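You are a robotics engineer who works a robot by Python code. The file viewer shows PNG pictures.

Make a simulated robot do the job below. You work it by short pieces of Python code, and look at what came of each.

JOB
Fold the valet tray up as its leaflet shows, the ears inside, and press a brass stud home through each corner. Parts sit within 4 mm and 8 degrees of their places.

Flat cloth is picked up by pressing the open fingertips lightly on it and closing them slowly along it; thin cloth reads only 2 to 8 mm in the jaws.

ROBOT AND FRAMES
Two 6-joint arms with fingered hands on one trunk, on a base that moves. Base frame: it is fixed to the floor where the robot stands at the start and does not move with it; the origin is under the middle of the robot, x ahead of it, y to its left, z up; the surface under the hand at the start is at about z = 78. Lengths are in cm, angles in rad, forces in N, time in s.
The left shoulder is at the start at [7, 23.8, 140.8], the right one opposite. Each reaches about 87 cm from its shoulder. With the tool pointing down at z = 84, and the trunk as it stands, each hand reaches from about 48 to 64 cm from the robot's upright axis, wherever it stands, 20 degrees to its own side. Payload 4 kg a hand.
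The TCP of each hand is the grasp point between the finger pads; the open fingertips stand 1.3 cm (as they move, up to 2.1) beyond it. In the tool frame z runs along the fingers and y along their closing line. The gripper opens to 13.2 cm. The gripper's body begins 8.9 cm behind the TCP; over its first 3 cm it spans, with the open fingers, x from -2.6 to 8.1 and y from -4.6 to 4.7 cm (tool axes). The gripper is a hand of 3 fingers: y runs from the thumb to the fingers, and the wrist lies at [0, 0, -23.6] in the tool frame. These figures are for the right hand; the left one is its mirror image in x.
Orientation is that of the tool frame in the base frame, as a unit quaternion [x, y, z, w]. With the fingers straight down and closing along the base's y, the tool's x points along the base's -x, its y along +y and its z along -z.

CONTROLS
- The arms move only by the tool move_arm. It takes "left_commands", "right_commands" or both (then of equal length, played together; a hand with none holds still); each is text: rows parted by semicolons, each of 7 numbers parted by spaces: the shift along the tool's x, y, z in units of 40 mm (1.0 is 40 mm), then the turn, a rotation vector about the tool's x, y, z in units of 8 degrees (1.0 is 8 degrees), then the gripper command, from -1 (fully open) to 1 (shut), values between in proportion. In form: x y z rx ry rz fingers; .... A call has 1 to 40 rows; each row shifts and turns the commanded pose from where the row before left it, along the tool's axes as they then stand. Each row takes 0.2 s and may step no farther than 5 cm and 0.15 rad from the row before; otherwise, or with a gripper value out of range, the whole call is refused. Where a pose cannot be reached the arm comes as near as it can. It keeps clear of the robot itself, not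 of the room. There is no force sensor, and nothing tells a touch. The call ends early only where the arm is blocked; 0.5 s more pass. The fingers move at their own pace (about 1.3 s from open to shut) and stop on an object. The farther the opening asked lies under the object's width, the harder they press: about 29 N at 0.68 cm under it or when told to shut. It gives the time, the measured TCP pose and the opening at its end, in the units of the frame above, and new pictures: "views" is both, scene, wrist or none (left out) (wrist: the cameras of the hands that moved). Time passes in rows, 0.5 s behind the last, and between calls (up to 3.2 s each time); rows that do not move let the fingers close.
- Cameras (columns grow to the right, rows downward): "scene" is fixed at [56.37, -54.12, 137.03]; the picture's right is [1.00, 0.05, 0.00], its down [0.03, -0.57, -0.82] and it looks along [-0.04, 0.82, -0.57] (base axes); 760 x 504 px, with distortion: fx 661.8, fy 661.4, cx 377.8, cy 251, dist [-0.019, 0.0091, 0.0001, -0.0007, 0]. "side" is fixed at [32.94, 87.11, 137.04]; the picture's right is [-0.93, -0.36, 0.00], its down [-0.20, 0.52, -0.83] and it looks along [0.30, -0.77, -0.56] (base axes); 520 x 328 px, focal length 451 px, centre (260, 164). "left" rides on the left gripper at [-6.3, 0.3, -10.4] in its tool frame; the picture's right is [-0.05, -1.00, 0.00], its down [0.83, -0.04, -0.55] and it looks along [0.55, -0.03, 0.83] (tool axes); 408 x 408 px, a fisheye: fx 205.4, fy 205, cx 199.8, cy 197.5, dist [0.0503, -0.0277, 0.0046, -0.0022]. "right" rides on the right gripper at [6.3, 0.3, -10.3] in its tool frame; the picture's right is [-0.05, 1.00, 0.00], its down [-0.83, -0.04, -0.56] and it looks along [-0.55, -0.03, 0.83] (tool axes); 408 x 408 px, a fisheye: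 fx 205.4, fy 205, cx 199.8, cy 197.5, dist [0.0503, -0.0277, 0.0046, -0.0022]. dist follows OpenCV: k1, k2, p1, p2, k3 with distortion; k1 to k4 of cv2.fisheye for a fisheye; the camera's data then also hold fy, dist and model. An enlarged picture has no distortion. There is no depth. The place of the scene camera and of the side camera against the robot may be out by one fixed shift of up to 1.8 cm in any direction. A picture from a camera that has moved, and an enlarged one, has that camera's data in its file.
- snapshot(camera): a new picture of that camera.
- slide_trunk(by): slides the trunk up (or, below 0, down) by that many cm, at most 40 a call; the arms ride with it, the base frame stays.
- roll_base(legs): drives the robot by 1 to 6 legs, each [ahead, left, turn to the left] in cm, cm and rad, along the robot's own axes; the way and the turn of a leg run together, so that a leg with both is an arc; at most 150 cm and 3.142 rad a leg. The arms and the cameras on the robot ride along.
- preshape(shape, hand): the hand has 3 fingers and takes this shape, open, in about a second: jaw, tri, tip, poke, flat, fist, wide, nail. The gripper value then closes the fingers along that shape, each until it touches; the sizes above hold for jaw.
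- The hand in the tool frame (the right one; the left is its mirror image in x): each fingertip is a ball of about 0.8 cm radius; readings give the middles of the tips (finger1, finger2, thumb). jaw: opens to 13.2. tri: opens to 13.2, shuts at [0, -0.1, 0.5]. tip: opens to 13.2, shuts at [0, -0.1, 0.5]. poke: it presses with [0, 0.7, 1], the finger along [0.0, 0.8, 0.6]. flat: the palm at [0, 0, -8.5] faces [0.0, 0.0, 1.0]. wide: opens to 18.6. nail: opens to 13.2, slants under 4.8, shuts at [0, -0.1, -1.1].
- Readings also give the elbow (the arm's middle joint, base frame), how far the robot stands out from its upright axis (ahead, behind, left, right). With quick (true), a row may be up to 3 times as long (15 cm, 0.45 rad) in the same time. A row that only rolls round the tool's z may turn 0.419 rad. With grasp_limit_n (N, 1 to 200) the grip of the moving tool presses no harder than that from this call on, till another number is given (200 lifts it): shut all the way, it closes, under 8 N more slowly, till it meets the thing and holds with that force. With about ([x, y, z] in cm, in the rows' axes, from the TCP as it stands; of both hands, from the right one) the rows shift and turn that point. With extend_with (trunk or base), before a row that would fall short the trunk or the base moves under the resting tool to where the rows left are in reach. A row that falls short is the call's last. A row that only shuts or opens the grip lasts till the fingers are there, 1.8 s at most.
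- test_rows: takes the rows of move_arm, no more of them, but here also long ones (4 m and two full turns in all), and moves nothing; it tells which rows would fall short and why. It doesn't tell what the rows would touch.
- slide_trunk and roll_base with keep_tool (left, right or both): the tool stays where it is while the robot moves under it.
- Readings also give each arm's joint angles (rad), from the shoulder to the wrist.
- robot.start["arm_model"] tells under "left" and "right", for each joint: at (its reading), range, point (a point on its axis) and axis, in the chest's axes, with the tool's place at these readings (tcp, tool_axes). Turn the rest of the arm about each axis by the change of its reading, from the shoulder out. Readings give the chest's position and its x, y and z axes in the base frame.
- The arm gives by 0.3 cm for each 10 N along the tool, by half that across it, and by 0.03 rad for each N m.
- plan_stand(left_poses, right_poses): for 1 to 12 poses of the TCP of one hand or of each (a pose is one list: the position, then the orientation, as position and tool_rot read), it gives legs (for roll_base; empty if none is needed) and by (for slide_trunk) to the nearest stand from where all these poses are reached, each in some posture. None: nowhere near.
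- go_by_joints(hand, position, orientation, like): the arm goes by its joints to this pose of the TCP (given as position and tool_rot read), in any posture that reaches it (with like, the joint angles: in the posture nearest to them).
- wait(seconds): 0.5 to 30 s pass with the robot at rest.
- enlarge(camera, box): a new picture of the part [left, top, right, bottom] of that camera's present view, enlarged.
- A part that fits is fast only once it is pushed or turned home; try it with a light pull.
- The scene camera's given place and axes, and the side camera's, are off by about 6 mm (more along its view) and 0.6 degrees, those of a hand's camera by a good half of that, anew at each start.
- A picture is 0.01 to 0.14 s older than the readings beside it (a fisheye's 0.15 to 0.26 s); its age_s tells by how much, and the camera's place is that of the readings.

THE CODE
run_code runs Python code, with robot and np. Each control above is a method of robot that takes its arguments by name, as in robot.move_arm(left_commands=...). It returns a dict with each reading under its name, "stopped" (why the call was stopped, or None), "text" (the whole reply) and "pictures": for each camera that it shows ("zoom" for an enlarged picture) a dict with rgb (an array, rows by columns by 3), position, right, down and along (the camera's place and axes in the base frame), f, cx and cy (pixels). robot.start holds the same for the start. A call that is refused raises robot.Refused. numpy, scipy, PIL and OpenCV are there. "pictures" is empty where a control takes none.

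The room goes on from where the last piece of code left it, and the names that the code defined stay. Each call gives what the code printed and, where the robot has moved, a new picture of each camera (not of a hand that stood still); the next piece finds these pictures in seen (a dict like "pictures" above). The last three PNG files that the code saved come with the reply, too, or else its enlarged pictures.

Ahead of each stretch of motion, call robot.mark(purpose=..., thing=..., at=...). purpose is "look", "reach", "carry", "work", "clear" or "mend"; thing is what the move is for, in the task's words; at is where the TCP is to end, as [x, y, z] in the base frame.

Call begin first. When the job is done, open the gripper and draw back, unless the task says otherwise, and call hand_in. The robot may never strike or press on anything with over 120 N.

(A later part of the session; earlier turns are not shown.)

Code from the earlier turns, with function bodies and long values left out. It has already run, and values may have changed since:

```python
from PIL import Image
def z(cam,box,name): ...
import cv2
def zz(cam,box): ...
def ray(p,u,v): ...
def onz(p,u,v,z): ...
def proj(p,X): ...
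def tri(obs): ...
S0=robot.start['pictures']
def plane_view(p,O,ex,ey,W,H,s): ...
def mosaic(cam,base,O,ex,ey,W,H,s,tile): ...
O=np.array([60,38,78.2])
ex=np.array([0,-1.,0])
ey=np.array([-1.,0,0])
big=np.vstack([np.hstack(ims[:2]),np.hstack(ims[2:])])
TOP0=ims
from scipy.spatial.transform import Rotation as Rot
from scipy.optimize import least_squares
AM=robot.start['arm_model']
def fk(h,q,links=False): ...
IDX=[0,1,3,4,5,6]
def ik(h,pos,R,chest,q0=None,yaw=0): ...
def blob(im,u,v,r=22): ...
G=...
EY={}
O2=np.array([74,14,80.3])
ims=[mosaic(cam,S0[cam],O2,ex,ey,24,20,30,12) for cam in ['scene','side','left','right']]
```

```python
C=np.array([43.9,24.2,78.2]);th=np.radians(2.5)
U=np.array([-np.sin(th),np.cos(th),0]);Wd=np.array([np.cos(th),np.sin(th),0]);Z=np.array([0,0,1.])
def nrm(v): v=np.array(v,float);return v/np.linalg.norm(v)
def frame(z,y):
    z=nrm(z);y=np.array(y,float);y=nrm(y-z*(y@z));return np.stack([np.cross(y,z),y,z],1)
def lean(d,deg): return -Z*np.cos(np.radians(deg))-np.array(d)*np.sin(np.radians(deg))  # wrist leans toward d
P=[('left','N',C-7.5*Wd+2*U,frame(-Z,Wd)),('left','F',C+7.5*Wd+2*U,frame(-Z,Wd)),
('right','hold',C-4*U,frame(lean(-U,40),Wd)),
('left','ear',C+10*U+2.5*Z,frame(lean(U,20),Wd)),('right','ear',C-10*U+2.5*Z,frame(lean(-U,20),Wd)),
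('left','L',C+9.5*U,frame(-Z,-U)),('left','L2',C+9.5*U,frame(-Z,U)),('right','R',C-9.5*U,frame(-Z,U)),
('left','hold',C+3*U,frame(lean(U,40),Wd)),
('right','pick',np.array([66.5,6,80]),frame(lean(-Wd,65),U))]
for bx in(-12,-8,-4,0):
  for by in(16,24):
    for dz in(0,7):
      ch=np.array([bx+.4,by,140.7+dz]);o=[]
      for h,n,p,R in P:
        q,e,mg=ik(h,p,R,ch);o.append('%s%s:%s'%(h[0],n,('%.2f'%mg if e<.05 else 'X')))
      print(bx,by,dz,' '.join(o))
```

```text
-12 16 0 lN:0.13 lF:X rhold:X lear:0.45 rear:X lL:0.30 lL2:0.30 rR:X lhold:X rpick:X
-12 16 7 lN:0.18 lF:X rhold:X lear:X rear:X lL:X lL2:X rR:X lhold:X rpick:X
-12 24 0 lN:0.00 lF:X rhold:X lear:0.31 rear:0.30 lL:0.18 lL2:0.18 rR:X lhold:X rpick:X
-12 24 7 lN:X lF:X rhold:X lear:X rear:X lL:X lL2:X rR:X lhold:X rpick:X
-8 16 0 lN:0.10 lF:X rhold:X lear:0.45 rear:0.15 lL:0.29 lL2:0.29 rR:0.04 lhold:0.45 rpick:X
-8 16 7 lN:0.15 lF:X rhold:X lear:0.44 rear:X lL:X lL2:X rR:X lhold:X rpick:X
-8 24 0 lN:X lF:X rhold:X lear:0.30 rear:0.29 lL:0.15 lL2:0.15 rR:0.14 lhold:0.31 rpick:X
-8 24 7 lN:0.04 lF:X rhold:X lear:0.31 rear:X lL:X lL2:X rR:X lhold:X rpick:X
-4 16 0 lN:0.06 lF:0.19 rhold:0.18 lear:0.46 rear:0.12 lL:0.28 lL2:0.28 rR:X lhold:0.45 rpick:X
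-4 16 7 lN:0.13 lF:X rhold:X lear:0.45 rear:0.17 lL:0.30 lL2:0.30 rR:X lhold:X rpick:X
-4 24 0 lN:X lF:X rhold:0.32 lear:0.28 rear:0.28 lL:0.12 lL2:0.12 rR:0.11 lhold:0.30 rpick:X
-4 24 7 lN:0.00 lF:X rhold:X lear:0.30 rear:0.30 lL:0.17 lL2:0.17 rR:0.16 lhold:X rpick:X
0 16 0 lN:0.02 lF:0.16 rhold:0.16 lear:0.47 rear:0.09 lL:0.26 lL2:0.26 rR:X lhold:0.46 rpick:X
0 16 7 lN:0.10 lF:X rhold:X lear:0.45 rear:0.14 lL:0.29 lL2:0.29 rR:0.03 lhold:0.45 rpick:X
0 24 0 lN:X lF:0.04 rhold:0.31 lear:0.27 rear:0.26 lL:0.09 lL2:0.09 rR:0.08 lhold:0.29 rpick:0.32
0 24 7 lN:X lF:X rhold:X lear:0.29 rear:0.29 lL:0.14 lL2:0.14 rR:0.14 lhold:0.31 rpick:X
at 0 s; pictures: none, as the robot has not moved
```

```python
for bx,by,dz in[(0,20,0),(0,20,-8),(-4,20,-5),(-4,20,-10),(-8,20,-10),(-8,20,-16)]:
      ch=np.array([bx+.4,by,140.7+dz]);print(bx,by,dz)
      for h,n,p,R in P:
        q,e,mg=ik(h,p,R,ch);print('   ',h,n,q[IDX].round(2),round(e,2),round(mg,2))
```

```text
0 20 0
    left N [-0.09 -0.4   1.42 -0.35 -1.36  0.09] 1.67 0.0
    left F [ 0.46 -0.3   0.75 -0.29 -1.24  0.28] 0.0 0.1
    right hold [ 0.21 -0.17  0.98  0.56 -1.25 -0.2 ] 0.0 0.23
    left ear [ 0.06 -0.03  1.41  0.32 -1.46  0.01] 0.0 0.37
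    right ear [ 0.13 -0.23  1.3   0.12 -1.43 -0.03] 0.0 0.17
    left L [ 0.09 -0.23  1.3  -0.23 -1.4  -1.46] 0.0 0.17
    left L2 [ 0.09 -0.23  1.3  -0.23 -1.4   1.68] 0.0 0.17
    right R [ 0.17 -0.39  1.12 -0.4  -1.33 -1.44] 0.0 0.01
    left hold [ 0.13 -0.03  1.1   0.71 -1.28 -0.18] 0.0 0.38
    right pick [ 0.55 -0.14  0.19  0.2   0.4  -1.85] 0.17 0.15
0 20 -8
    left N [-0.1  -0.4   1.68 -0.26 -1.64  0.01] 4.0 0.0
    left F [ 0.36 -0.37  1.15 -0.34 -1.53  0.19] 0.0 0.03
    right hold [ 0.11 -0.22  1.36  0.48 -1.5  -0.06] 0.0 0.19
    left ear [ 0.04 -0.04  1.68  0.31 -1.71  0.09] 0.0 0.3
    right ear [ 0.1  -0.29  1.58  0.06 -1.68 -0.01] 0.0 0.11
    left L [ 0.06 -0.29  1.59 -0.29 -1.65 -1.53] 0.0 0.11
    left L2 [ 0.06 -0.29  1.59 -0.29 -1.65  1.61] 0.0 0.11
    right R [ 0.16 -0.4   1.4  -0.33 -1.6  -1.54] 2.16 0.0
    left hold [ 0.05 -0.03  1.46  0.67 -1.5   0.  ] 0.0 0.37
    right pick [ 0.19 -0.18  1.06 -0.52 -0.14 -1.22] 0.0 0.22
-4 20 -5
    left N [ 0.02 -0.4   1.46 -0.33 -1.53  0.08] 2.13 0.0
    left F [ 0.57 -0.3   0.74 -0.26 -1.35  0.27] 0.0 0.1
    right hold [ 0.29 -0.18  1.04  0.54 -1.37 -0.11] 0.0 0.22
    left ear [ 0.17 -0.04  1.43  0.31 -1.59  0.06] 0.0 0.37
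    right ear [ 0.24 -0.24  1.32  0.12 -1.56  0.01] 0.0 0.17
    left L [ 0.2  -0.24  1.33 -0.23 -1.54 -1.47] 0.0 0.16
    left L2 [ 0.2  -0.24  1.33 -0.23 -1.54  1.67] 0.0 0.16
    right R [ 0.27 -0.4   1.15 -0.39 -1.46 -1.45] 0.0 0.0
    left hold [ 0.21 -0.03  1.17  0.68 -1.39 -0.08] 0.0 0.37
    right pick [ 0.46 -0.15  0.56 -2.55 -0.14  0.87] 0.0 0.25
-4 20 -10
    left N [ 0.03 -0.4   1.61 -0.29 -1.7   0.04] 3.42 0.0
    left F [ 0.51 -0.34  0.99 -0.29 -1.53  0.23] 0.0 0.07
    right hold [ 0.24 -0.2   1.27  0.5  -1.52 -0.02] 0.0 0.2
    left ear [ 0.17 -0.04  1.59  0.31 -1.74  0.11] 0.0 0.27
    right ear [ 0.23 -0.27  1.47  0.09 -1.71  0.03] 0.0 0.14
    left L [ 0.19 -0.27  1.49 -0.26 -1.69 -1.51] 0.0 0.13
    left L2 [ 0.19 -0.27  1.49 -0.27 -1.69  1.64] 0.0 0.13
    right R [ 0.28 -0.4   1.3  -0.34 -1.63 -1.51] 1.33 0.0
    left hold [ 0.17 -0.03  1.38  0.67 -1.53  0.03] 0.0 0.37
    right pick [ 0.32 -0.17  0.95 -0.51 -0.16 -1.21] 0.0 0.23
-8 20 -10
    left N [ 0.15 -0.4   1.47 -0.32 -1.67  0.09] 2.23 0.0
    left F [ 0.72 -0.29  0.65 -0.22 -1.41  0.28] 0.0 0.11
    right hold [ 0.39 -0.18  1.06  0.54 -1.46 -0.04] 0.0 0.22
    left ear [ 0.3  -0.03  1.42  0.32 -1.7   0.1 ] 0.0 0.31
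    right ear [ 0.37 -0.23  1.29  0.13 -1.66  0.05] 0.0 0.17
    left L [ 0.33 -0.23  1.32 -0.22 -1.65 -1.47] 0.0 0.17
    left L2 [ 0.33 -0.23  1.32 -0.22 -1.65  1.67] 0.0 0.17
    right R [ 0.4  -0.4   1.13 -0.36 -1.57 -1.45] 0.0 0.0
    left hold [ 0.31 -0.03  1.19  0.67 -1.49  0.  ] 0.0 0.37
    right pick [ 0.52 -0.15  0.65 -1.17 -0.09 -0.51] 0.0 0.25
-8 20 -16
    left N [ 0.19 -0.4   1.61 -0.29 -1.87  0.06] 3.5 0.0
    left F [ 0.67 -0.33  0.92 -0.25 -1.63  0.24] 0.0 0.08
    right hold [ 0.37 -0.2   1.28  0.51 -1.63  0.07] 0.0 0.2
    left ear [ 0.33 -0.04  1.57  0.33 -1.87  0.16] 0.0 0.14
    right ear [ 0.39 -0.26  1.45  0.11 -1.83  0.08] 0.0 0.14
    left L [ 0.34 -0.27  1.48 -0.26 -1.83 -1.5 ] 0.0 0.14
    left L2 [ 0.34 -0.27  1.48 -0.26 -1.83  1.64] 0.0 0.14
    right R [ 0.43 -0.4   1.28 -0.33 -1.76 -1.49] 1.16 0.0
    left hold [ 0.3  -0.03  1.4   0.67 -1.64  0.12] 0.0 0.37
    right pick [ 0.41 -0.18  1.02 -0.31 -0.31 -1.41] 0.0 0.23
at 0 s; pictures: none, as the robot has not moved
```

```python
from scipy.spatial.transform import Slerp
from scipy.interpolate import PchipInterpolator
CMD={};GR={'left':-1.,'right':-1.};LAST=None;LOG=[]
def pose(r,h): return np.array(r[h+'_position'],float),Rot.from_quat(r[h+'_tool_rot']).as_matrix()
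def sync(r,hs=('left','right')):
    for h in hs: CMD[h]=pose(r,h)
def rep(r):
    global LAST;LAST=r;LOG.append({k:v for k,v in r.items() if k not in('pictures','text')})
    print('t',r['time_s'],'stopped',r['stopped'],'base',r.get('robot x, y, heading'),'chest',r.get('chest position'))
    for h in('left','right'):
        p,R=pose(r,h);s=''
        if h in CMD: s='err %s rot %s'%((p-CMD[h][0]).round(2),np.degrees(Rot.from_matrix(R@CMD[h][1].T).as_rotvec()).round(1))
        print(h,p,s,'w',r[h+'_grip_width'],r[h+'_fingertips'],r[h+'_joint angles'])
robot.mark(purpose='reach',thing='valet tray',at=[41,56,101.5])
r=robot.roll_base(legs=[[-3,19,0]]);print(r['text'])
r=robot.preshape(shape='nail',hand='left')
r=robot.preshape(shape='tip',hand='right');sync(r);rep(r)
```

```text
time_s: 2.2
left_position: [41.11, 55.86, 101.5]
left_tool_rot: [0.001, 1.0, -0.001, -0.001]
left_grip_width: 13.2
left_shape: jaw
left_fingertips: [[-1.2, 7.4, 0.46], [1.22, 7.43, 0.51], [0.04, -7.47, 0.34]]
left_joint angles: [0.162, 0.546, 0.0, 1.894, 0.602, -2.005, 1.754]
left_elbow: [11.2, 59.65, 113.93]
right_position: [56.76, 8.23, 105.35]
right_tool_rot: [0.003, 1.0, -0.001, -0.001]
right_grip_width: 13.17
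right_shape: jaw
right_fingertips: [[1.24, 7.37, 0.48], [-1.18, 7.36, 0.48], [-0.03, -7.5, 0.4]]
right_joint angles: [0.726, -0.288, 0.0, 1.227, -0.232, -1.963, -1.466]
right_elbow: [26.52, 4.19, 119.35]
trunk travel left (down, up): [-85.3, 8.7]
robot x, y, heading: [-3.21, 19.05, 0.003]
stands out: [64.1, 24.3, 47.5, 30.4]
chest position: [-2.67, 19.22, 140.76]
chest axes: [[1.0, -0.0014, -0.0025], [0.0014, 1.0, -0.0014], [0.0025, 0.0014, 1.0]]
t 4.0 stopped None base [-3.21, 19.04, 0.003] chest [-2.56, 19.25, 140.71]
left [ 41.24  55.9  101.49] err [0. 0. 0.] rot [0. 0. 0.] w 13.2 [[-1.2, 7.4, 0.46], [1.22, 7.43, 0.51], [0.04, -7.47, 0.34]] [0.162, 0.546, 0.0, 1.894, 0.602, -2.005, 1.754]
right [ 56.88   8.12 105.28] err [0. 0. 0.] rot [0. 0. 0.] w 13.17 [[1.24, 7.37, 0.48], [-1.18, 7.36, 0.48], [-0.03, -7.5, 0.4]] [0.726, -0.288, 0.0, 1.227, -0.232, -1.963, -1.466]
at 4 s; pictures: scene, right, left, side
```

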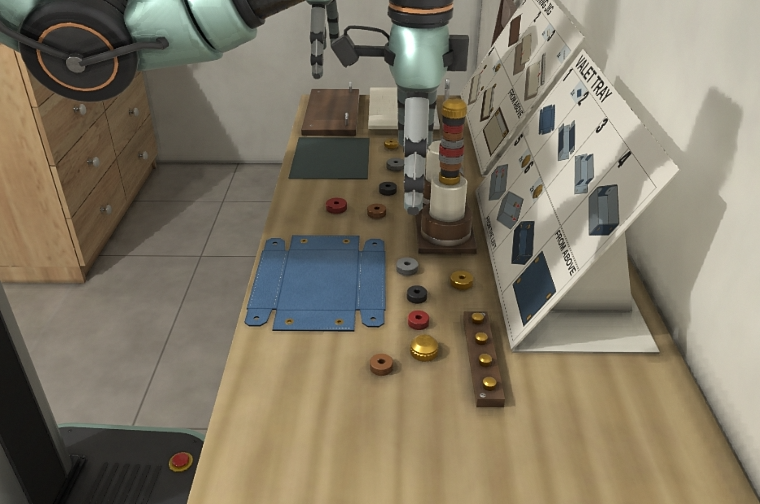

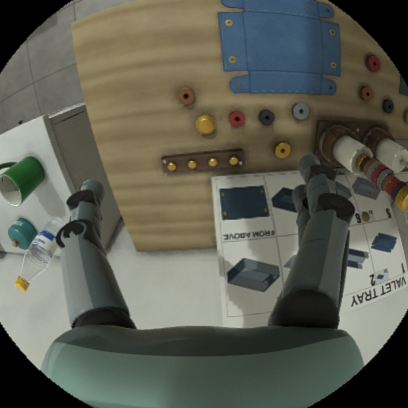

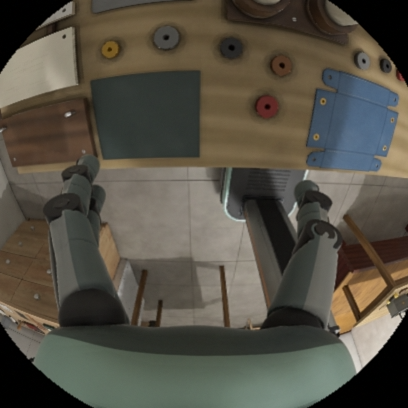

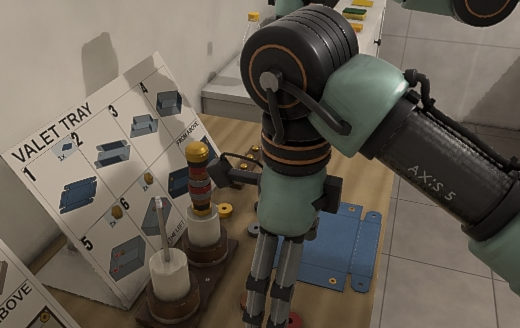

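```python
def snap(cam): return robot.snapshot(camera=cam)['pictures'][cam]
def zat(cam,X,rad,base=None):
    base=base or snap(cam);X=np.array(X,float)
    q=proj(base,X)[0];d=np.linalg.norm(X-base['position']);rp=max(8,base['f']*rad/d)
    Hh,Ww=base['rgb'].shape[:2]
    b=[int(max(0,q[0]-rp)),int(max(0,q[1]-rp)),int(min(Ww,q[0]+rp)),int(min(Hh,q[1]+rp))]
    return zz(cam,b)
def find_brass(cam,X,base,ex=ex,ey=ey,rad=2.0,s=40):
    p=zat(cam,X,rad*1.5,base);O=np.array(X)-rad*ex-rad*ey
    im=plane_view(p,O,ex,ey,2*rad,2*rad,s);sub=im.astype(float)
    m=((sub[...,0]-sub[...,2])>10).astype(np.uint8)
    n,lab,st,ce=cv2.connectedComponentsWithStats(m)
    best=None
    for k in range(1,n):
        cs,_=cv2.findContours((lab==k).astype(np.uint8),cv2.RETR_EXTERNAL,cv2.CHAIN_APPROX_NONE)
        if len(cs[0])<30: continue
        e=cv2.fitEllipse(cs[0]);d=np.array(e[1])/s
        if 1.0<d.min() and d.max()<1.45 and abs(cv2.contourArea(cs[0])/(np.pi/4*e[1][0]*e[1][1])-1)<.05: best=e
    if best is None: return None
    return O+best[0][0]/s*ex+best[0][1]/s*ey
def camonly(p): return {k:v for k,v in p.items() if k!='rgb'}
OBS=[]  # (cam, campose, point id, world point on the ray)
for c in EY:
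    for i in range(4): OBS.append((c,camonly(S0[c]),i,EY[c][i]))
E0=np.mean([EY[c] for c in EY],0)
def obs_eyelets(cam,ids=range(4)):
    b=snap(cam)
    for i in ids:
        try: X=find_brass(cam,E0[i],b)
        except Exception as e: X=None
        print(cam,i,None if X is None else X.round(2))
        if X is not None: OBS.append((cam,camonly(b),i,X))
obs_eyelets('left');obs_eyelets('right')
def gv(w): return float(np.clip(1-2*w/13.2,-1,1))
def path(h,wps):
    # wps: (n rows, pos, R, grip); smooth through the waypoints
    T=[0];Ps=[CMD[h][0]];Rs=[CMD[h][1]];Gs=[GR[h]]
    for n,p,R,g in wps:
        T.append(T[-1]+n);Ps.append(Ps[-1] if p is None else np.array(p,float));Rs.append(Rs[-1] if R is None else R);Gs.append(Gs[-1] if g is None else g)
    t=np.arange(1,T[-1]+1)
    Pp=PchipInterpolator(T,np.array(Ps))(t) if len(T)>2 else Ps[0]+np.outer(t/T[-1],Ps[1]-Ps[0])
    Rr=Slerp(T,Rot.from_matrix(np.array(Rs)))(t).as_matrix()
    return list(zip(Pp,Rr,np.interp(t,T,Gs)))
def rows(h,seq):
    p,R=CMD[h];out=[]
    for p2,R2,g in seq:
        d=R.T@(p2-p);rv=Rot.from_matrix(R.T@R2).as_rotvec()
        assert np.linalg.norm(d)<4.99 and np.linalg.norm(rv)<.1499,(h,len(out),np.linalg.norm(d),np.linalg.norm(rv))
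        out.append(' '.join('%.5f'%v for v in np.r_[d/4,rv/np.radians(8),g]));p,R=p2,R2
    return '; '.join(out)
def check(h,seq,verbose=True):
    ch=np.array(LAST['chest position']);q=np.array(LAST[h+'_joint angles']);yaw=LAST['robot x, y, heading'][2];worst=(9,0);me=0;jump=0
    for i,(p,R,g) in enumerate(seq):
        q2,e,mg=ik(h,p,R,ch,q,yaw);jump=max(jump,abs(q2-q).max());q=q2;me=max(me,e)
        if mg<worst[0]: worst=(round(mg,2),i)
    if verbose: print(h,'ik err %.2f'%me,'margin',worst,'jump %.2f'%jump,'end',q[IDX].round(2))
    return me
def play(L=None,Rr=None,test=False,**kw):
    S={h:s for h,s in(('left',L),('right',Rr)) if s}
    n=max(len(s) for s in S.values())
    for h in S: S[h]=list(S[h])+[S[h][-1]]*(n-len(S[h]))
    a={h+'_commands':rows(h,S[h]) for h in S}
    if test:
        for h in S: check(h,S[h])
        print(robot.test_rows(**a)['text'][:600]);return
    r=robot.move_arm(**a,**kw)
    for h in S: CMD[h]=S[h][-1][:2];GR[h]=S[h][-1][2]
    rep(r)
    if r['stopped']: print(r['text'][:600])
    return r
def go(L=None,R=None,test=False,**kw):
    return play(path('left',L) if L else None,path('right',R) if R else None,test,**kw)
RLf=frame(lean(U,12),Wd)
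RRh=frame(lean(-U,40),Wd)
Lw=[(14,C-5.5*Wd+4*U+7*Z,RLf,gv(4.0))]
Rw=[(14,C-5*U+6*Z,RRh,gv(1.6))]
go(Lw,Rw,test=True)
```

```text
left 0 [46.12 34.61 78.2 ]
left 1 [47.   14.89 78.2 ]
left 2 [39.41 34.31 78.2 ]
left 3 [40.28 14.57 78.2 ]
right 0 [46.97 33.9  78.2 ]
right 1 [47.96 14.13 78.2 ]
right 2 [40.26 33.57 78.2 ]
right 3 [41.23 13.8  78.2 ]
left ik err 0.00 margin (np.float64(0.01), 0) jump 0.13 end [-0.02 -0.31  1.62 -0.1  -1.6   0.03]
right ik err 0.00 margin (np.float64(0.05), 0) jump 0.13 end [ 0.23 -0.18  1.15  0.53 -1.41 -0.09]
left hand would fall short: row 12, 13, 14 (row 12: the arm would meet the robot's body; short by 2.3 cm and 0.105 rad; no clear posture reaches the last pose from here; it does with the base -7.1 cm ahead and -7.1 to the left; it does with the tool turned by [-0.262, -0.017, 0.0] rad about the base axes; with extend_with the robot looks for a place from which the rows are in reach)
right hand would fall short: row 10, 11, 12 (row 10: the arm would meet the robot's body; short by 1.3 cm and 0.087 rad; the last pose is in reach with the trunk moved by 5.0 cm; with extend_with the robot looks fo
at 4 s; pictures: scene, side, 152_zoom.png, 153_zoom.png, 154_zoom.png
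```

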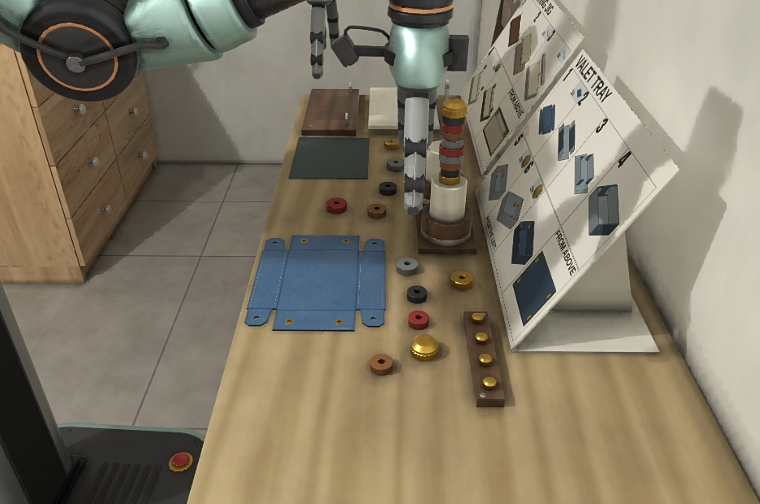

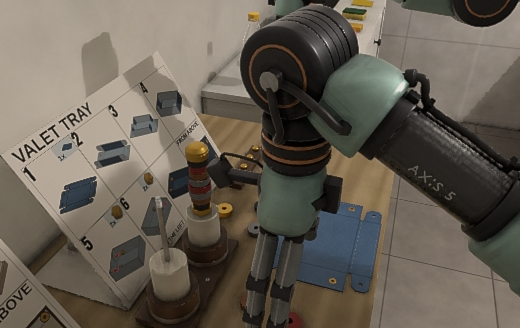

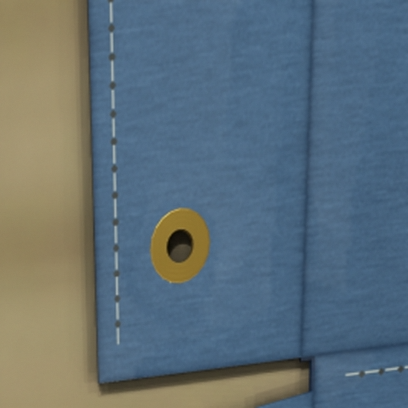

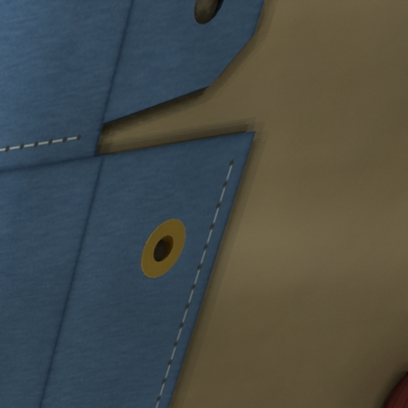

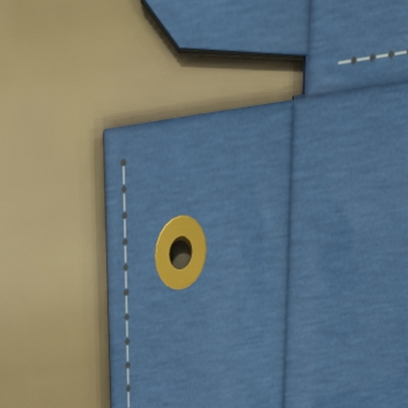

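```python
def longrow(h,p2,R2,frm=None):
    p,R=frm or CMD[h];d=R.T@(p2-p);rv=Rot.from_matrix(R.T@R2).as_rotvec()
    return ' '.join('%.5f'%v for v in np.r_[d/4,rv/np.radians(8),GR[h]])
def tr(h,p,R,db=(0,0,0)):
    r=robot.test_rows(**{h+'_commands':longrow(h,np.array(p)-np.array(db),R)});return r
r=tr('left',C-5.5*Wd+4*U+7*Z,RLf);print({k:v for k,v in r.items() if k!='pictures'})
r=tr('left',C-5.5*Wd+4*U+7*Z,frame(lean(U,30),Wd));print({k:v for k,v in r.items() if k!='pictures'})
ch=np.array(LAST['chest position'])
for x in(38,44,50,56):
  for y in(22,26,30,34,38):
    p=np.array([x,y,80.]);R=frame(-Z,Wd);q,e,mg=ik('left',p,R,ch);t=tr('left',p,R)['text']
    print(x,y,q[IDX].round(2),round(e,1),fk('left',q,True)[2][3].round(1),t[:130])
```

```text
{'stopped': None, 'text': "left hand would fall short: row 1 (row 1: the arm would meet the robot's body; short by 7.1 cm and 0.332 rad; no clear posture reaches the last pose from here; it does with the base -7.1 cm ahead and -7.1 to the left; it does with the tool turned by [-0.262, -0.017, 0.0] rad about the base axes; with extend_with the robot looks for a place from which the rows are in reach)\nleft fingertips at the last pose, as now bent (base frame): [[45.5, 26.8, 85.0], [45.4, 29.2, 84.5], [30.6, 27.4, 84.8]]", 'left hand would fall short': "row 1 (row 1: the arm would meet the robot's body; short by 7.1 cm and 0.332 rad; no clear posture reaches the last pose from here; it does with the base -7.1 cm ahead and -7.1 to the left; it does with the tool turned by [-0.262, -0.017, 0.0] rad about the base axes; with extend_with the robot looks for a place from which the rows are in reach)", 'left fingertips at the last pose, as now bent (base frame)': [[45.5, 26.8, 85.0], [45.4, 29.2, 84.5], [30.6, 27.4, 84.8]]}
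{'stopped': None, 'text': 'every row is in reach\nleft fingertips at the last pose, as now bent (base frame): [[45.5, 26.8, 85.4], [45.4, 28.9, 84.2], [30.6, 27.2, 84.9]]', 'every row is in reach': '', 'left fingertips at the last pose, as now bent (base frame)': [[45.5, 26.8, 85.4], [45.4, 28.9, 84.2], [30.6, 27.2, 84.9]]}
38 22 [ 0.1  -0.4   1.24 -0.32 -1.41  0.16] 2.6 [ 12.5  11.1 -29. ] left hand would fall short: row 1 (row 1: the arm would meet the robot's body; short by 19.4 cm and 0.733 rad; no clear posture re
38 26 [ 0.03 -0.4   1.36 -0.39 -1.41  0.12] 0.5 [ 10.5  11.1 -29.3] left hand would fall short: row 1 (row 1: the arm would meet the robot's body; short by 14.8 cm and 0.611 rad; no clear posture re
38 30 [ 0.   -0.33  1.43 -0.34 -1.44  0.09] 0.0 [  9.7  13.2 -30.2] left hand would fall short: row 1 (row 1: the arm would meet the robot's body; short by 9.8 cm and 0.454 rad; no clear posture rea
38 34 [-0.01 -0.24  1.47 -0.24 -1.47  0.07] 0.0 [  9.5  16.1 -31.1] left hand would fall short: row 1 (row 1: the arm would meet the robot's body; short by 4.2 cm and 0.209 rad; no clear posture rea
38 38 [-0.01 -0.13  1.5  -0.13 -1.49  0.05] 0.0 [  9.3  19.4 -31.7] every row is in reach
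left fingertips at the last pose, as now bent (base frame): [[45.3, 36.9, 79.5], [45.2, 39.3, 79.6], [30.3, 
44 22 [ 0.29 -0.4   1.   -0.37 -1.35  0.26] 0.6 [ 18.   11.1 -27.3] left hand would fall short: row 1 (row 1: the arm would meet the robot's body; short by 18.6 cm and 0.716 rad; no clear posture re
44 26 [ 0.24 -0.36  1.12 -0.35 -1.38  0.2 ] 0.0 [ 16.6  12.5 -28.4] left hand would fall short: row 1 (row 1: the arm would meet the robot's body; short by 13.8 cm and 0.576 rad; no clear posture re
44 30 [ 0.21 -0.28  1.19 -0.28 -1.42  0.15] 0.0 [ 16.1  14.8 -29.4] left hand would fall short: row 1 (row 1: the arm would meet the robot's body; short by 8.6 cm and 0.384 rad; no clear posture rea
44 34 [ 0.2  -0.2   1.24 -0.2  -1.44  0.11] 0.0 [ 15.7  17.3 -30.1] left hand would fall short: row 1 (row 1: the arm would meet the robot's body; short by 2.6 cm and 0.122 rad; no clear posture rea
44 38 [ 0.19 -0.11  1.27 -0.11 -1.46  0.08] 0.0 [ 15.6  20.1 -30.6] every row is in reach
left fingertips at the last pose, as now bent (base frame): [[51.3, 36.9, 79.6], [51.2, 39.3, 79.6], [36.3, 
50 22 [ 0.58 -0.36  0.58 -0.31 -1.21  0.36] 0.0 [ 25.7  12.5 -23.3] left hand would fall short: row 1 (row 1: the arm would meet the robot's body; short by 18.0 cm and 0.681 rad; no clear posture re
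50 26 [ 0.5  -0.3   0.74 -0.27 -1.28  0.27] 0.0 [ 24.1  14.2 -25.3] left hand would fall short: row 1 (row 1: the arm would meet the robot's body; short by 13.1 cm and 0.541 rad; no clear posture re
50 30 [ 0.46 -0.24  0.84 -0.22 -1.32  0.2 ] 0.0 [ 23.2  16.2 -26.5] left hand would fall short: row 1 (row 1: the arm would meet the robot's body; short by 7.1 cm and 0.314 rad; the last pose is in 
50 34 [ 0.43 -0.17  0.91 -0.15 -1.35  0.15] 0.0 [ 22.6  18.3 -27.4] every row is in reach
left fingertips at the last pose, as now bent (base frame): [[57.3, 33.0, 79.5], [57.2, 35.3, 79.5], [42.3, 
50 38 [ 0.41 -0.09  0.95 -0.09 -1.37  0.1 ] 0.0 [ 22.3  20.7 -27.9] every row is in reach
left fingertips at the last pose, as now bent (base frame): [[57.3, 37.0, 79.6], [57.2, 39.3, 79.6], [42.3, 
56 22 [ 0.83 -0.31  0.19 -0.24 -0.98  0.4 ] 2.4 [ 31.2  13.7 -18.2] left hand would fall short: row 1 (row 1: the arm would meet the robot's body; short by 15.9 cm and 0.576 rad; no clear posture re
56 26 [ 0.84 -0.26  0.19 -0.19 -1.    0.33] 1.6 [ 31.7  15.5 -18.3] left hand would fall short: row 1 (row 1: the arm is stretched; short by 2.7 cm and 0.087 rad; the last pose is in reach with the 
56 30 [ 0.85 -0.2   0.19 -0.15 -1.02  0.27] 0.9 [ 32.2  17.3 -18.4] left hand would fall short: row 1 (row 1: the arm is stretched; short by 1.4 cm and 0.052 rad; the last pose is in reach with the 
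56 34 [ 0.85 -0.14  0.19 -0.1  -1.03  0.2 ] 0.4 [ 32.5  19.2 -18.5] left hand would fall short: row 1 (row 1: the arm is stretched; short by 0.6 cm and 0.017 rad; the last pose is in reach with the 
56 38 [ 0.85 -0.08  0.19 -0.06 -1.04  0.13] 0.1 [ 32.7  21.2 -18.6] every row is in reach
left fingertips at the last pose, as now bent (base frame): [[63.3, 37.0, 79.6], [63.2, 39.4, 79.6], [48.3,
at 4 s; pictures: scene, side
```

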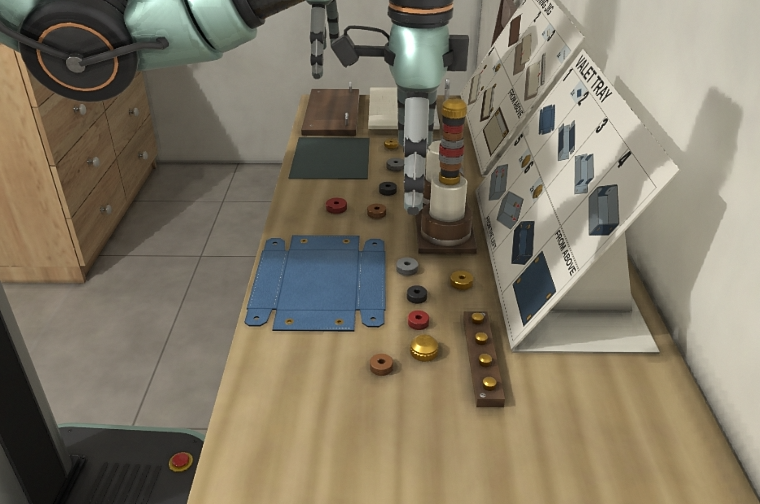

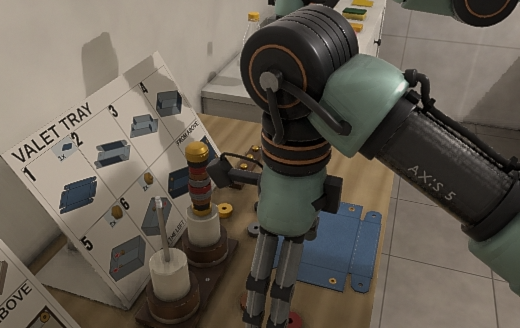

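```python
def okq(h,q):
    p,R=fk(h,q);CA=np.array(LAST['chest axes']).T
    t=tr(h,CA@p+np.array(LAST['chest position']),CA@R)['text'];return t.startswith('every'),t
LIM={}
for q1,q4 in[(-.2,1.6),(0,1.5),(.2,1.3),(.3,1.3),(.4,1.2),(.5,1.2),(.6,1.1),(.7,1.1),(.8,1.0)]:
    lo,hi=-.4,0.05
    for k in range(6):
        m=(lo+hi)/2
        if okq('left',np.array([q1,m,0,q4,0,-1.5,.5]))[0]: hi=m
        else: lo=m
    LIM[q1]=hi;print(q1,round(hi,3))
```

```text
-0.2 -0.168
0 -0.168
0.2 -0.168
0.3 -0.161
0.4 -0.182
0.5 -0.217
0.6 -0.245
0.7 -0.252
0.8 -0.133
at 4 s; pictures: scene, side
```

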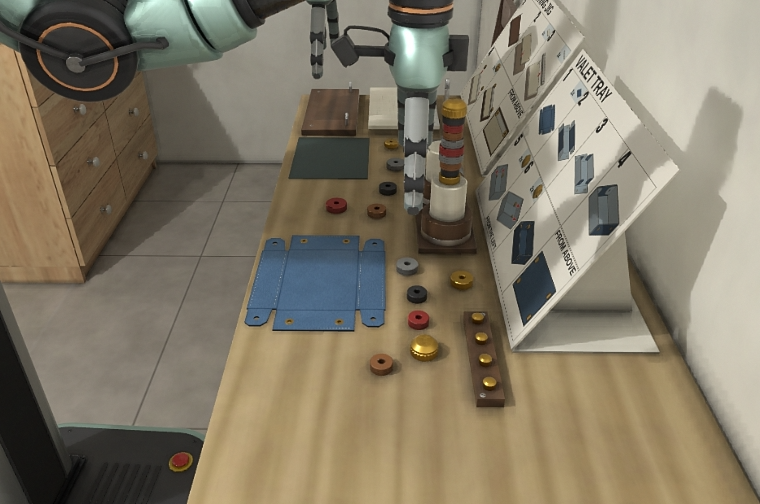

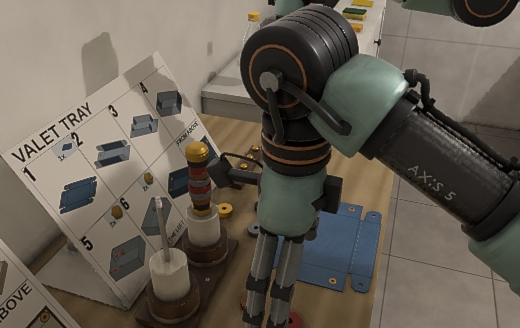

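```python
RLf=frame(lean(U,22),Wd)
RRh=frame(lean(-U,50),Wd)
Lw=[(14,C-8*Wd+4.5*U+5*Z,RLf,gv(4.0))]
Rw=[(14,C-5*U+4*Z,RRh,gv(1.6))]
t=robot.test_rows(left_commands=rows('left',path('left',Lw)),right_commands=rows('right',path('right',Rw)))['text'];print(t[:500])
if t.startswith('every'):
    robot.mark(purpose='reach',thing='valet tray',at=list(Lw[-1][1]))
    r=go(Lw,Rw)
```

```text
every row is in reach
left fingertips at the last pose, as now bent (base frame): [[43.0, 27.2, 83.2], [42.9, 29.4, 82.3], [28.0, 27.7, 82.9]]
right fingertips at the last pose, as now bent (base frame): [[51.3, 20.7, 83.0], [51.4, 19.2, 81.1], [36.5, 19.2, 82.1]]
t 7.9 stopped None base [-3.21, 19.04, 0.003] chest [-2.69, 19.04, 140.66]
left [35.61 28.3  83.31] err [-0.1  -0.05  0.11] rot [0.1 0.4 0.6] w 4.04 [[-1.2, 2.75, -1.06], [1.26, 2.82, -1.11], [-0.01, -2.96, -1.2]] [-0.108, -0.175, 0.0, 1.656, 0.209, -1.536, 0.03]
right [43.98 19.22 82.42] err [-0.14  0.02  0.22] rot [-0.2 -0.2 -0.1] w 1.67 [[1.25, 1.49, 0.48], [-1.22, 1.54, 0.52], [-0.01, -1.53, 0.27]] [0.29, -0.113, 0.0, 0.939, 0.787, -1.333, -0.25]
at 8 s; pictures: scene, right, left, side
```

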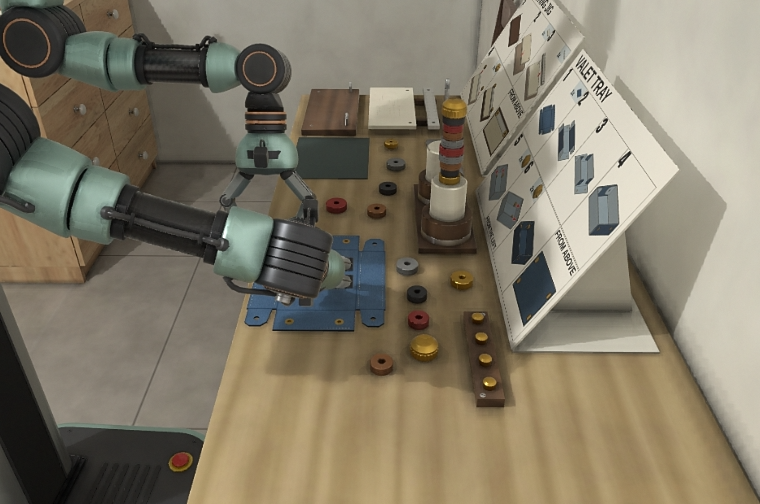

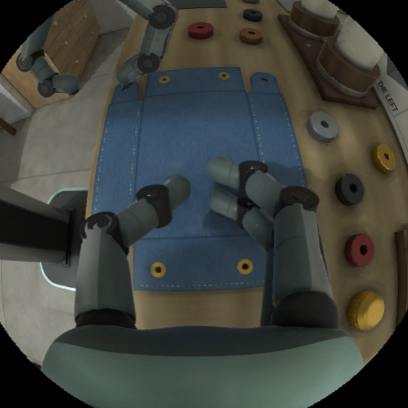

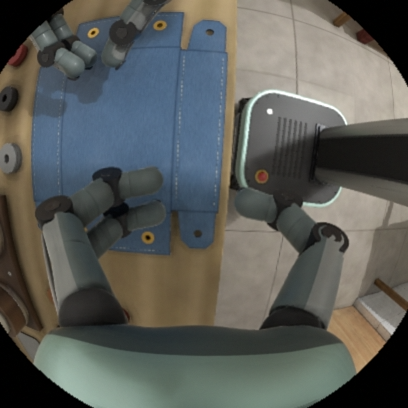

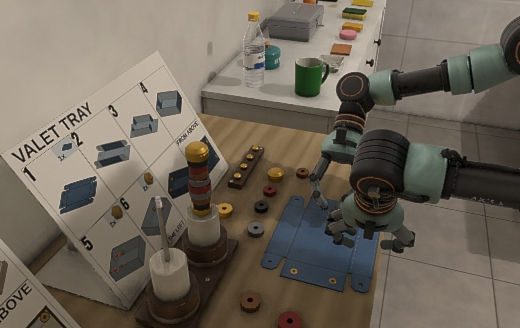

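```python
obs_eyelets('left',[0,1,2,3]);obs_eyelets('right')
def save(p,name,k=2): Image.fromarray(p['rgb']).resize((p['rgb'].shape[1]*k,p['rgb'].shape[0]*k),Image.LANCZOS).save(name+'.png')
a=zz('right',[10,0,190,130]);save(a,'z1')
b=zz('left',[200,140,360,300]);save(b,'z2')
c=zz('side',[300,170,430,260]);save(c,'z3')
```

```text
left 0 None
left 1 [47.02 14.92 78.2 ]
left 2 [39.53 34.11 78.2 ]
left 3 [40.39 14.64 78.2 ]
right 0 [46.32 33.97 78.2 ]
right 1 [47.29 14.56 78.2 ]
right 2 [39.72 33.64 78.2 ]
right 3 [40.67 14.23 78.2 ]
at 8 s; pictures: z1.png, z2.png, z3.png
```

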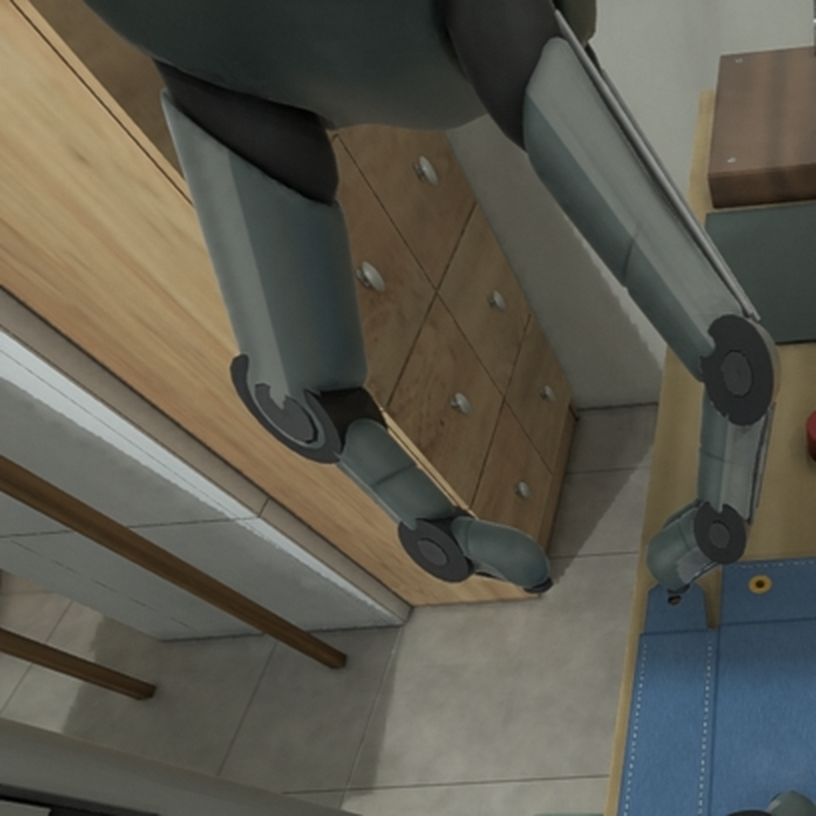

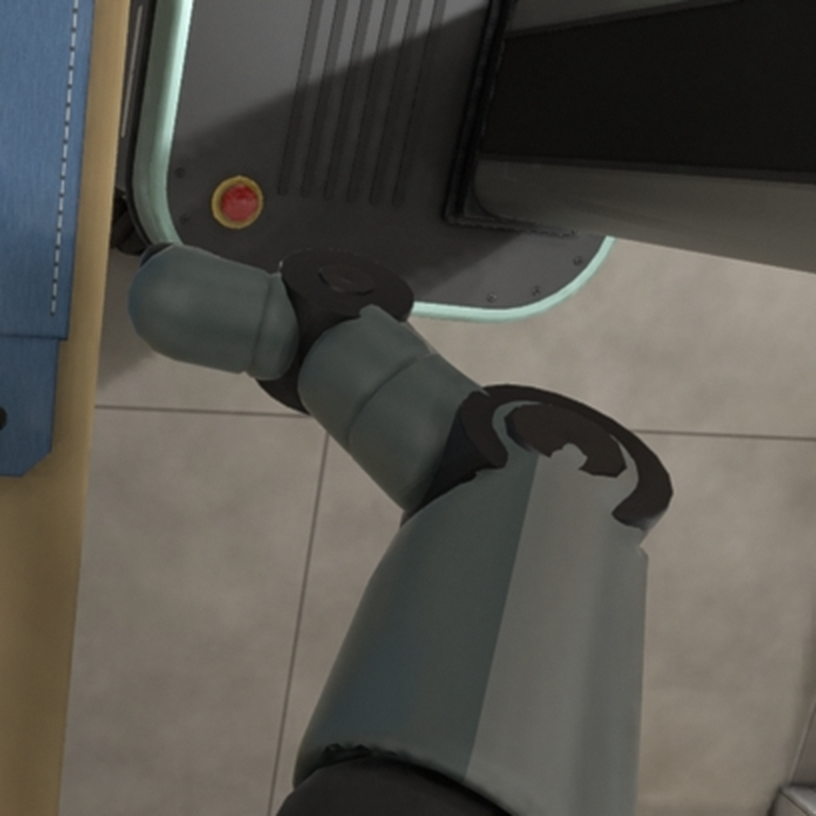

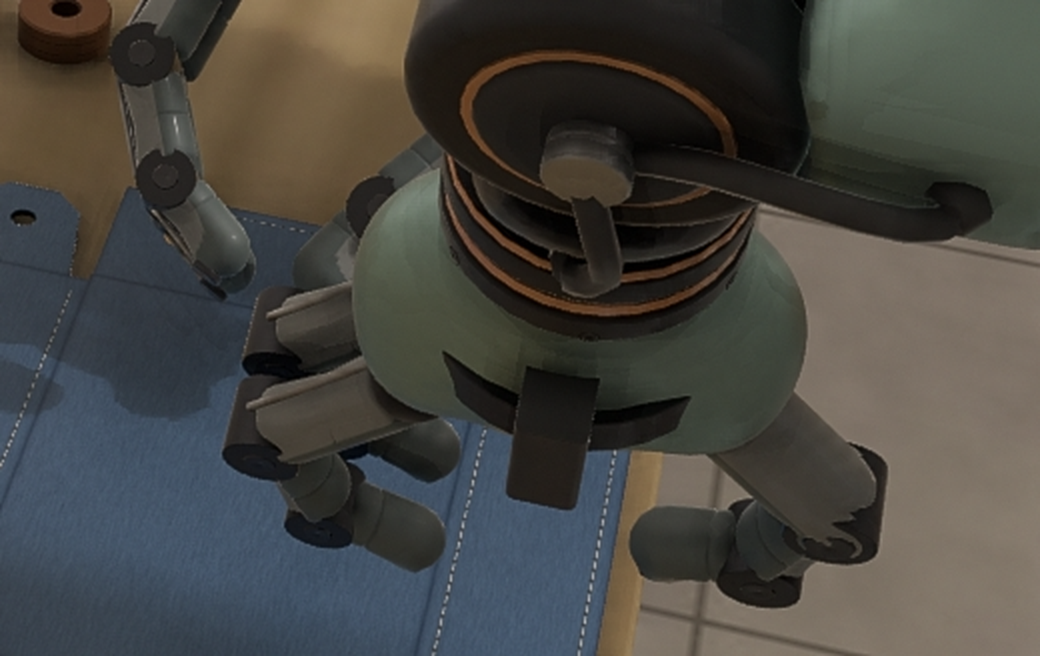

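```python
CAMS=['left','right','scene','side'];CAL={c:np.zeros(6) for c in CAMS}
def axes(p): return np.stack([p['right'],p['down'],p['along']],1)
def cal(p,cam,x=None):
    x=CAL[cam] if x is None else x;A=axes(p);A2=A@Rot.from_rotvec(x[3:]).as_matrix()
    q=dict(p);q['position']=np.array(p['position'])+A@x[:3];q['right'],q['down'],q['along']=A2.T;return q
def bundle(extra=None):
    keys=sorted({(c,tuple(np.round(p['position'],2))) for c,p,i,X in OBS if c in('left','right')})
    ids=sorted({i for c,p,i,X in OBS if not isinstance(i,int)},key=str)
    def pts(x):
        cx,cy,cz,t,a,b=x[24:30];u=np.array([-np.sin(t),np.cos(t),0]);w=np.array([np.cos(t),np.sin(t),0]);c=np.array([cx,cy,cz])
        D={0:c+a*u+b*w,1:c-a*u+b*w,2:c+a*u-b*w,3:c-a*u-b*w}
        for k,i in enumerate(ids): D[i]=x[30+3*k:33+3*k]
        return D
    n0=30+3*len(ids)
    def f(x):
        D=pts(x);res=[]
        for c,p,i,X in OBS:
            k=CAMS.index(c);A=axes(p);d=A.T@(X-p['position']);d/=np.linalg.norm(d)
            q=cal(p,c,x[6*k:6*k+6])
            if k<2:
                j=keys.index((c,tuple(np.round(p['position'],2))));e=x[n0+6*j:n0+6*j+6];q=cal(q,c,e)
            v=axes(q).T@(D[i]-q['position']);v/=np.linalg.norm(v)
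            res+=list((v-d)/(.0008 if k<2 else .0003))
        for k in range(4): res+=list(x[6*k:6*k+3]/(.3 if k<2 else .9))+list(x[6*k+3:6*k+6]/np.radians(.35 if k<2 else .6))
        e=x[n0:].reshape(-1,6);res+=list((e[:,:3]/.05).ravel())+list((e[:,3:]/.002).ravel())
        if extra: res+=extra(x)
        return np.array(res)
    x0=np.r_[np.zeros(24),43.9,24.2,78.2,.043,9.9,3.4,np.array([np.mean([X for c,p,j,X in OBS if j==i],0) for i in ids]).ravel(),np.zeros(6*len(keys))]
    s=least_squares(f,x0);cov=np.linalg.inv(s.jac.T@s.jac);sd_=np.sqrt(np.diag(cov))
    for k,c in enumerate(CAMS): CAL[c]=s.x[6*k:6*k+6];print(c,CAL[c][:3].round(2),np.degrees(CAL[c][3:]).round(2),sd_[6*k:6*k+3].round(2))
    print('tray',s.x[24:30].round(3),sd_[24:30].round(3),'rms',np.sqrt(np.mean(s.fun**2)).round(2))
    return s,pts(s.x)
s,PT=bundle()
```

```text
left [-0.21 -0.06 -0.42] [ 0.13  0.26 -0.07] [0.08 0.11 0.14]
right [ 0.19 -0.02 -0.35] [ 0.19 -0.02  0.14] [0.08 0.09 0.13]
scene [ 0.08  0.36 -0.03] [ 0.31 -0.33 -0.39] [0.37 0.34 0.38]
side [ 0.53 -0.1  -0.53] [-0.   -0.14 -0.24] [0.31 0.36 0.29]
tray [4.3660e+01 2.4324e+01 7.8094e+01 4.7000e-02 1.0015e+01 3.4030e+00] [0.055 0.056 0.144 0.002 0.02  0.008] rms 0.29
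at 8 s; pictures: none, as the robot has not moved
```

```python
def tips(h,r=None):
    r=r or LAST;p,R=pose(r,h);return np.array(r[h+'_fingertips'])@R.T+p
def ballpts(p,c,rad=.8):
    d=c-p['position'];L=np.linalg.norm(d);d=d/L;a=nrm(np.cross(d,[.3,.2,1]));b=np.cross(d,a);t=np.linspace(0,2*np.pi,40)
    k=rad*np.sqrt(1-(rad/L)**2);return c-d*rad*rad/L+k*(np.outer(np.cos(t),a)+np.outer(np.sin(t),b))
def draw(p,lines,k=2,gain=1.0):
    im=cv2.resize(np.clip(p['rgb']*gain,0,255).astype(np.uint8),None,fx=k,fy=k,interpolation=cv2.INTER_CUBIC)
    for L,col in lines:
        q=(proj(p,L)+.5)*k-.5
        if np.abs(q).max()>1e4: continue
        if len(q)==1: cv2.circle(im,tuple(int(v) for v in q[0]*16),40,col,-1,cv2.LINE_AA,4)
        else: cv2.polylines(im,[(q*16).astype(np.int32)],False,col,1,cv2.LINE_AA,4)
    return im
def czat(cam,X,rad): return cal(zat(cam,X,rad),cam)
def balls(p): return [(ballpts(p,c),(255,255,0)) for h in('left','right') for c in tips(h)]
def toolview(cam,h,x0,y=(-8,8),z=(-11,3),s=50,gain=1.3):
    p,R=pose(LAST,h);O=p+R@np.array([x0,y[0],z[0]]);W_=y[1]-y[0];H_=z[1]-z[0]
    pz=czat(cam,p+R@np.array([x0,np.mean(y),np.mean(z)]),max(W_,H_)*.62)
    im=np.clip(plane_view(pz,O,R[:,1],R[:,2],W_,H_,s)*gain,0,255).astype(np.uint8).copy()
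    for a in np.arange(np.ceil(y[0]),y[1]):
        for b in np.arange(np.ceil(z[0]),z[1]): cv2.circle(im,(int((a-y[0])*s),int((b-z[0])*s)),2 if (a%5 or b%5) else 4,(255,0,0),-1)
    for t in LAST[h+'_fingertips']: cv2.circle(im,(int((t[1]-y[0])*s),int((t[2]-z[0])*s)),int(.8*s),(255,255,0),1)
    return im
Image.fromarray(toolview('right','left',0,y=(-9,-0),z=(-9,2),s=80)).save('z1.png')
ims=[]
for c,X,rad in[('left',tips('left').mean(0),5),('right',tips('right').mean(0),4),('left',tips('right').mean(0),4),('right',tips('left')[2],2.5)]:
    p=czat(c,X,rad);ims.append(draw(p,balls(p),gain=1.3))
Image.fromarray(np.vstack([np.hstack(ims[:2]),np.hstack(ims[2:])])).save('z2.png')
Image.fromarray(toolview('side','right',1.2,y=(-7,7),z=(-11,3),s=60)).save('z3.png')
```

```text
at 8 s; pictures: z1.png, z2.png, z3.png
```

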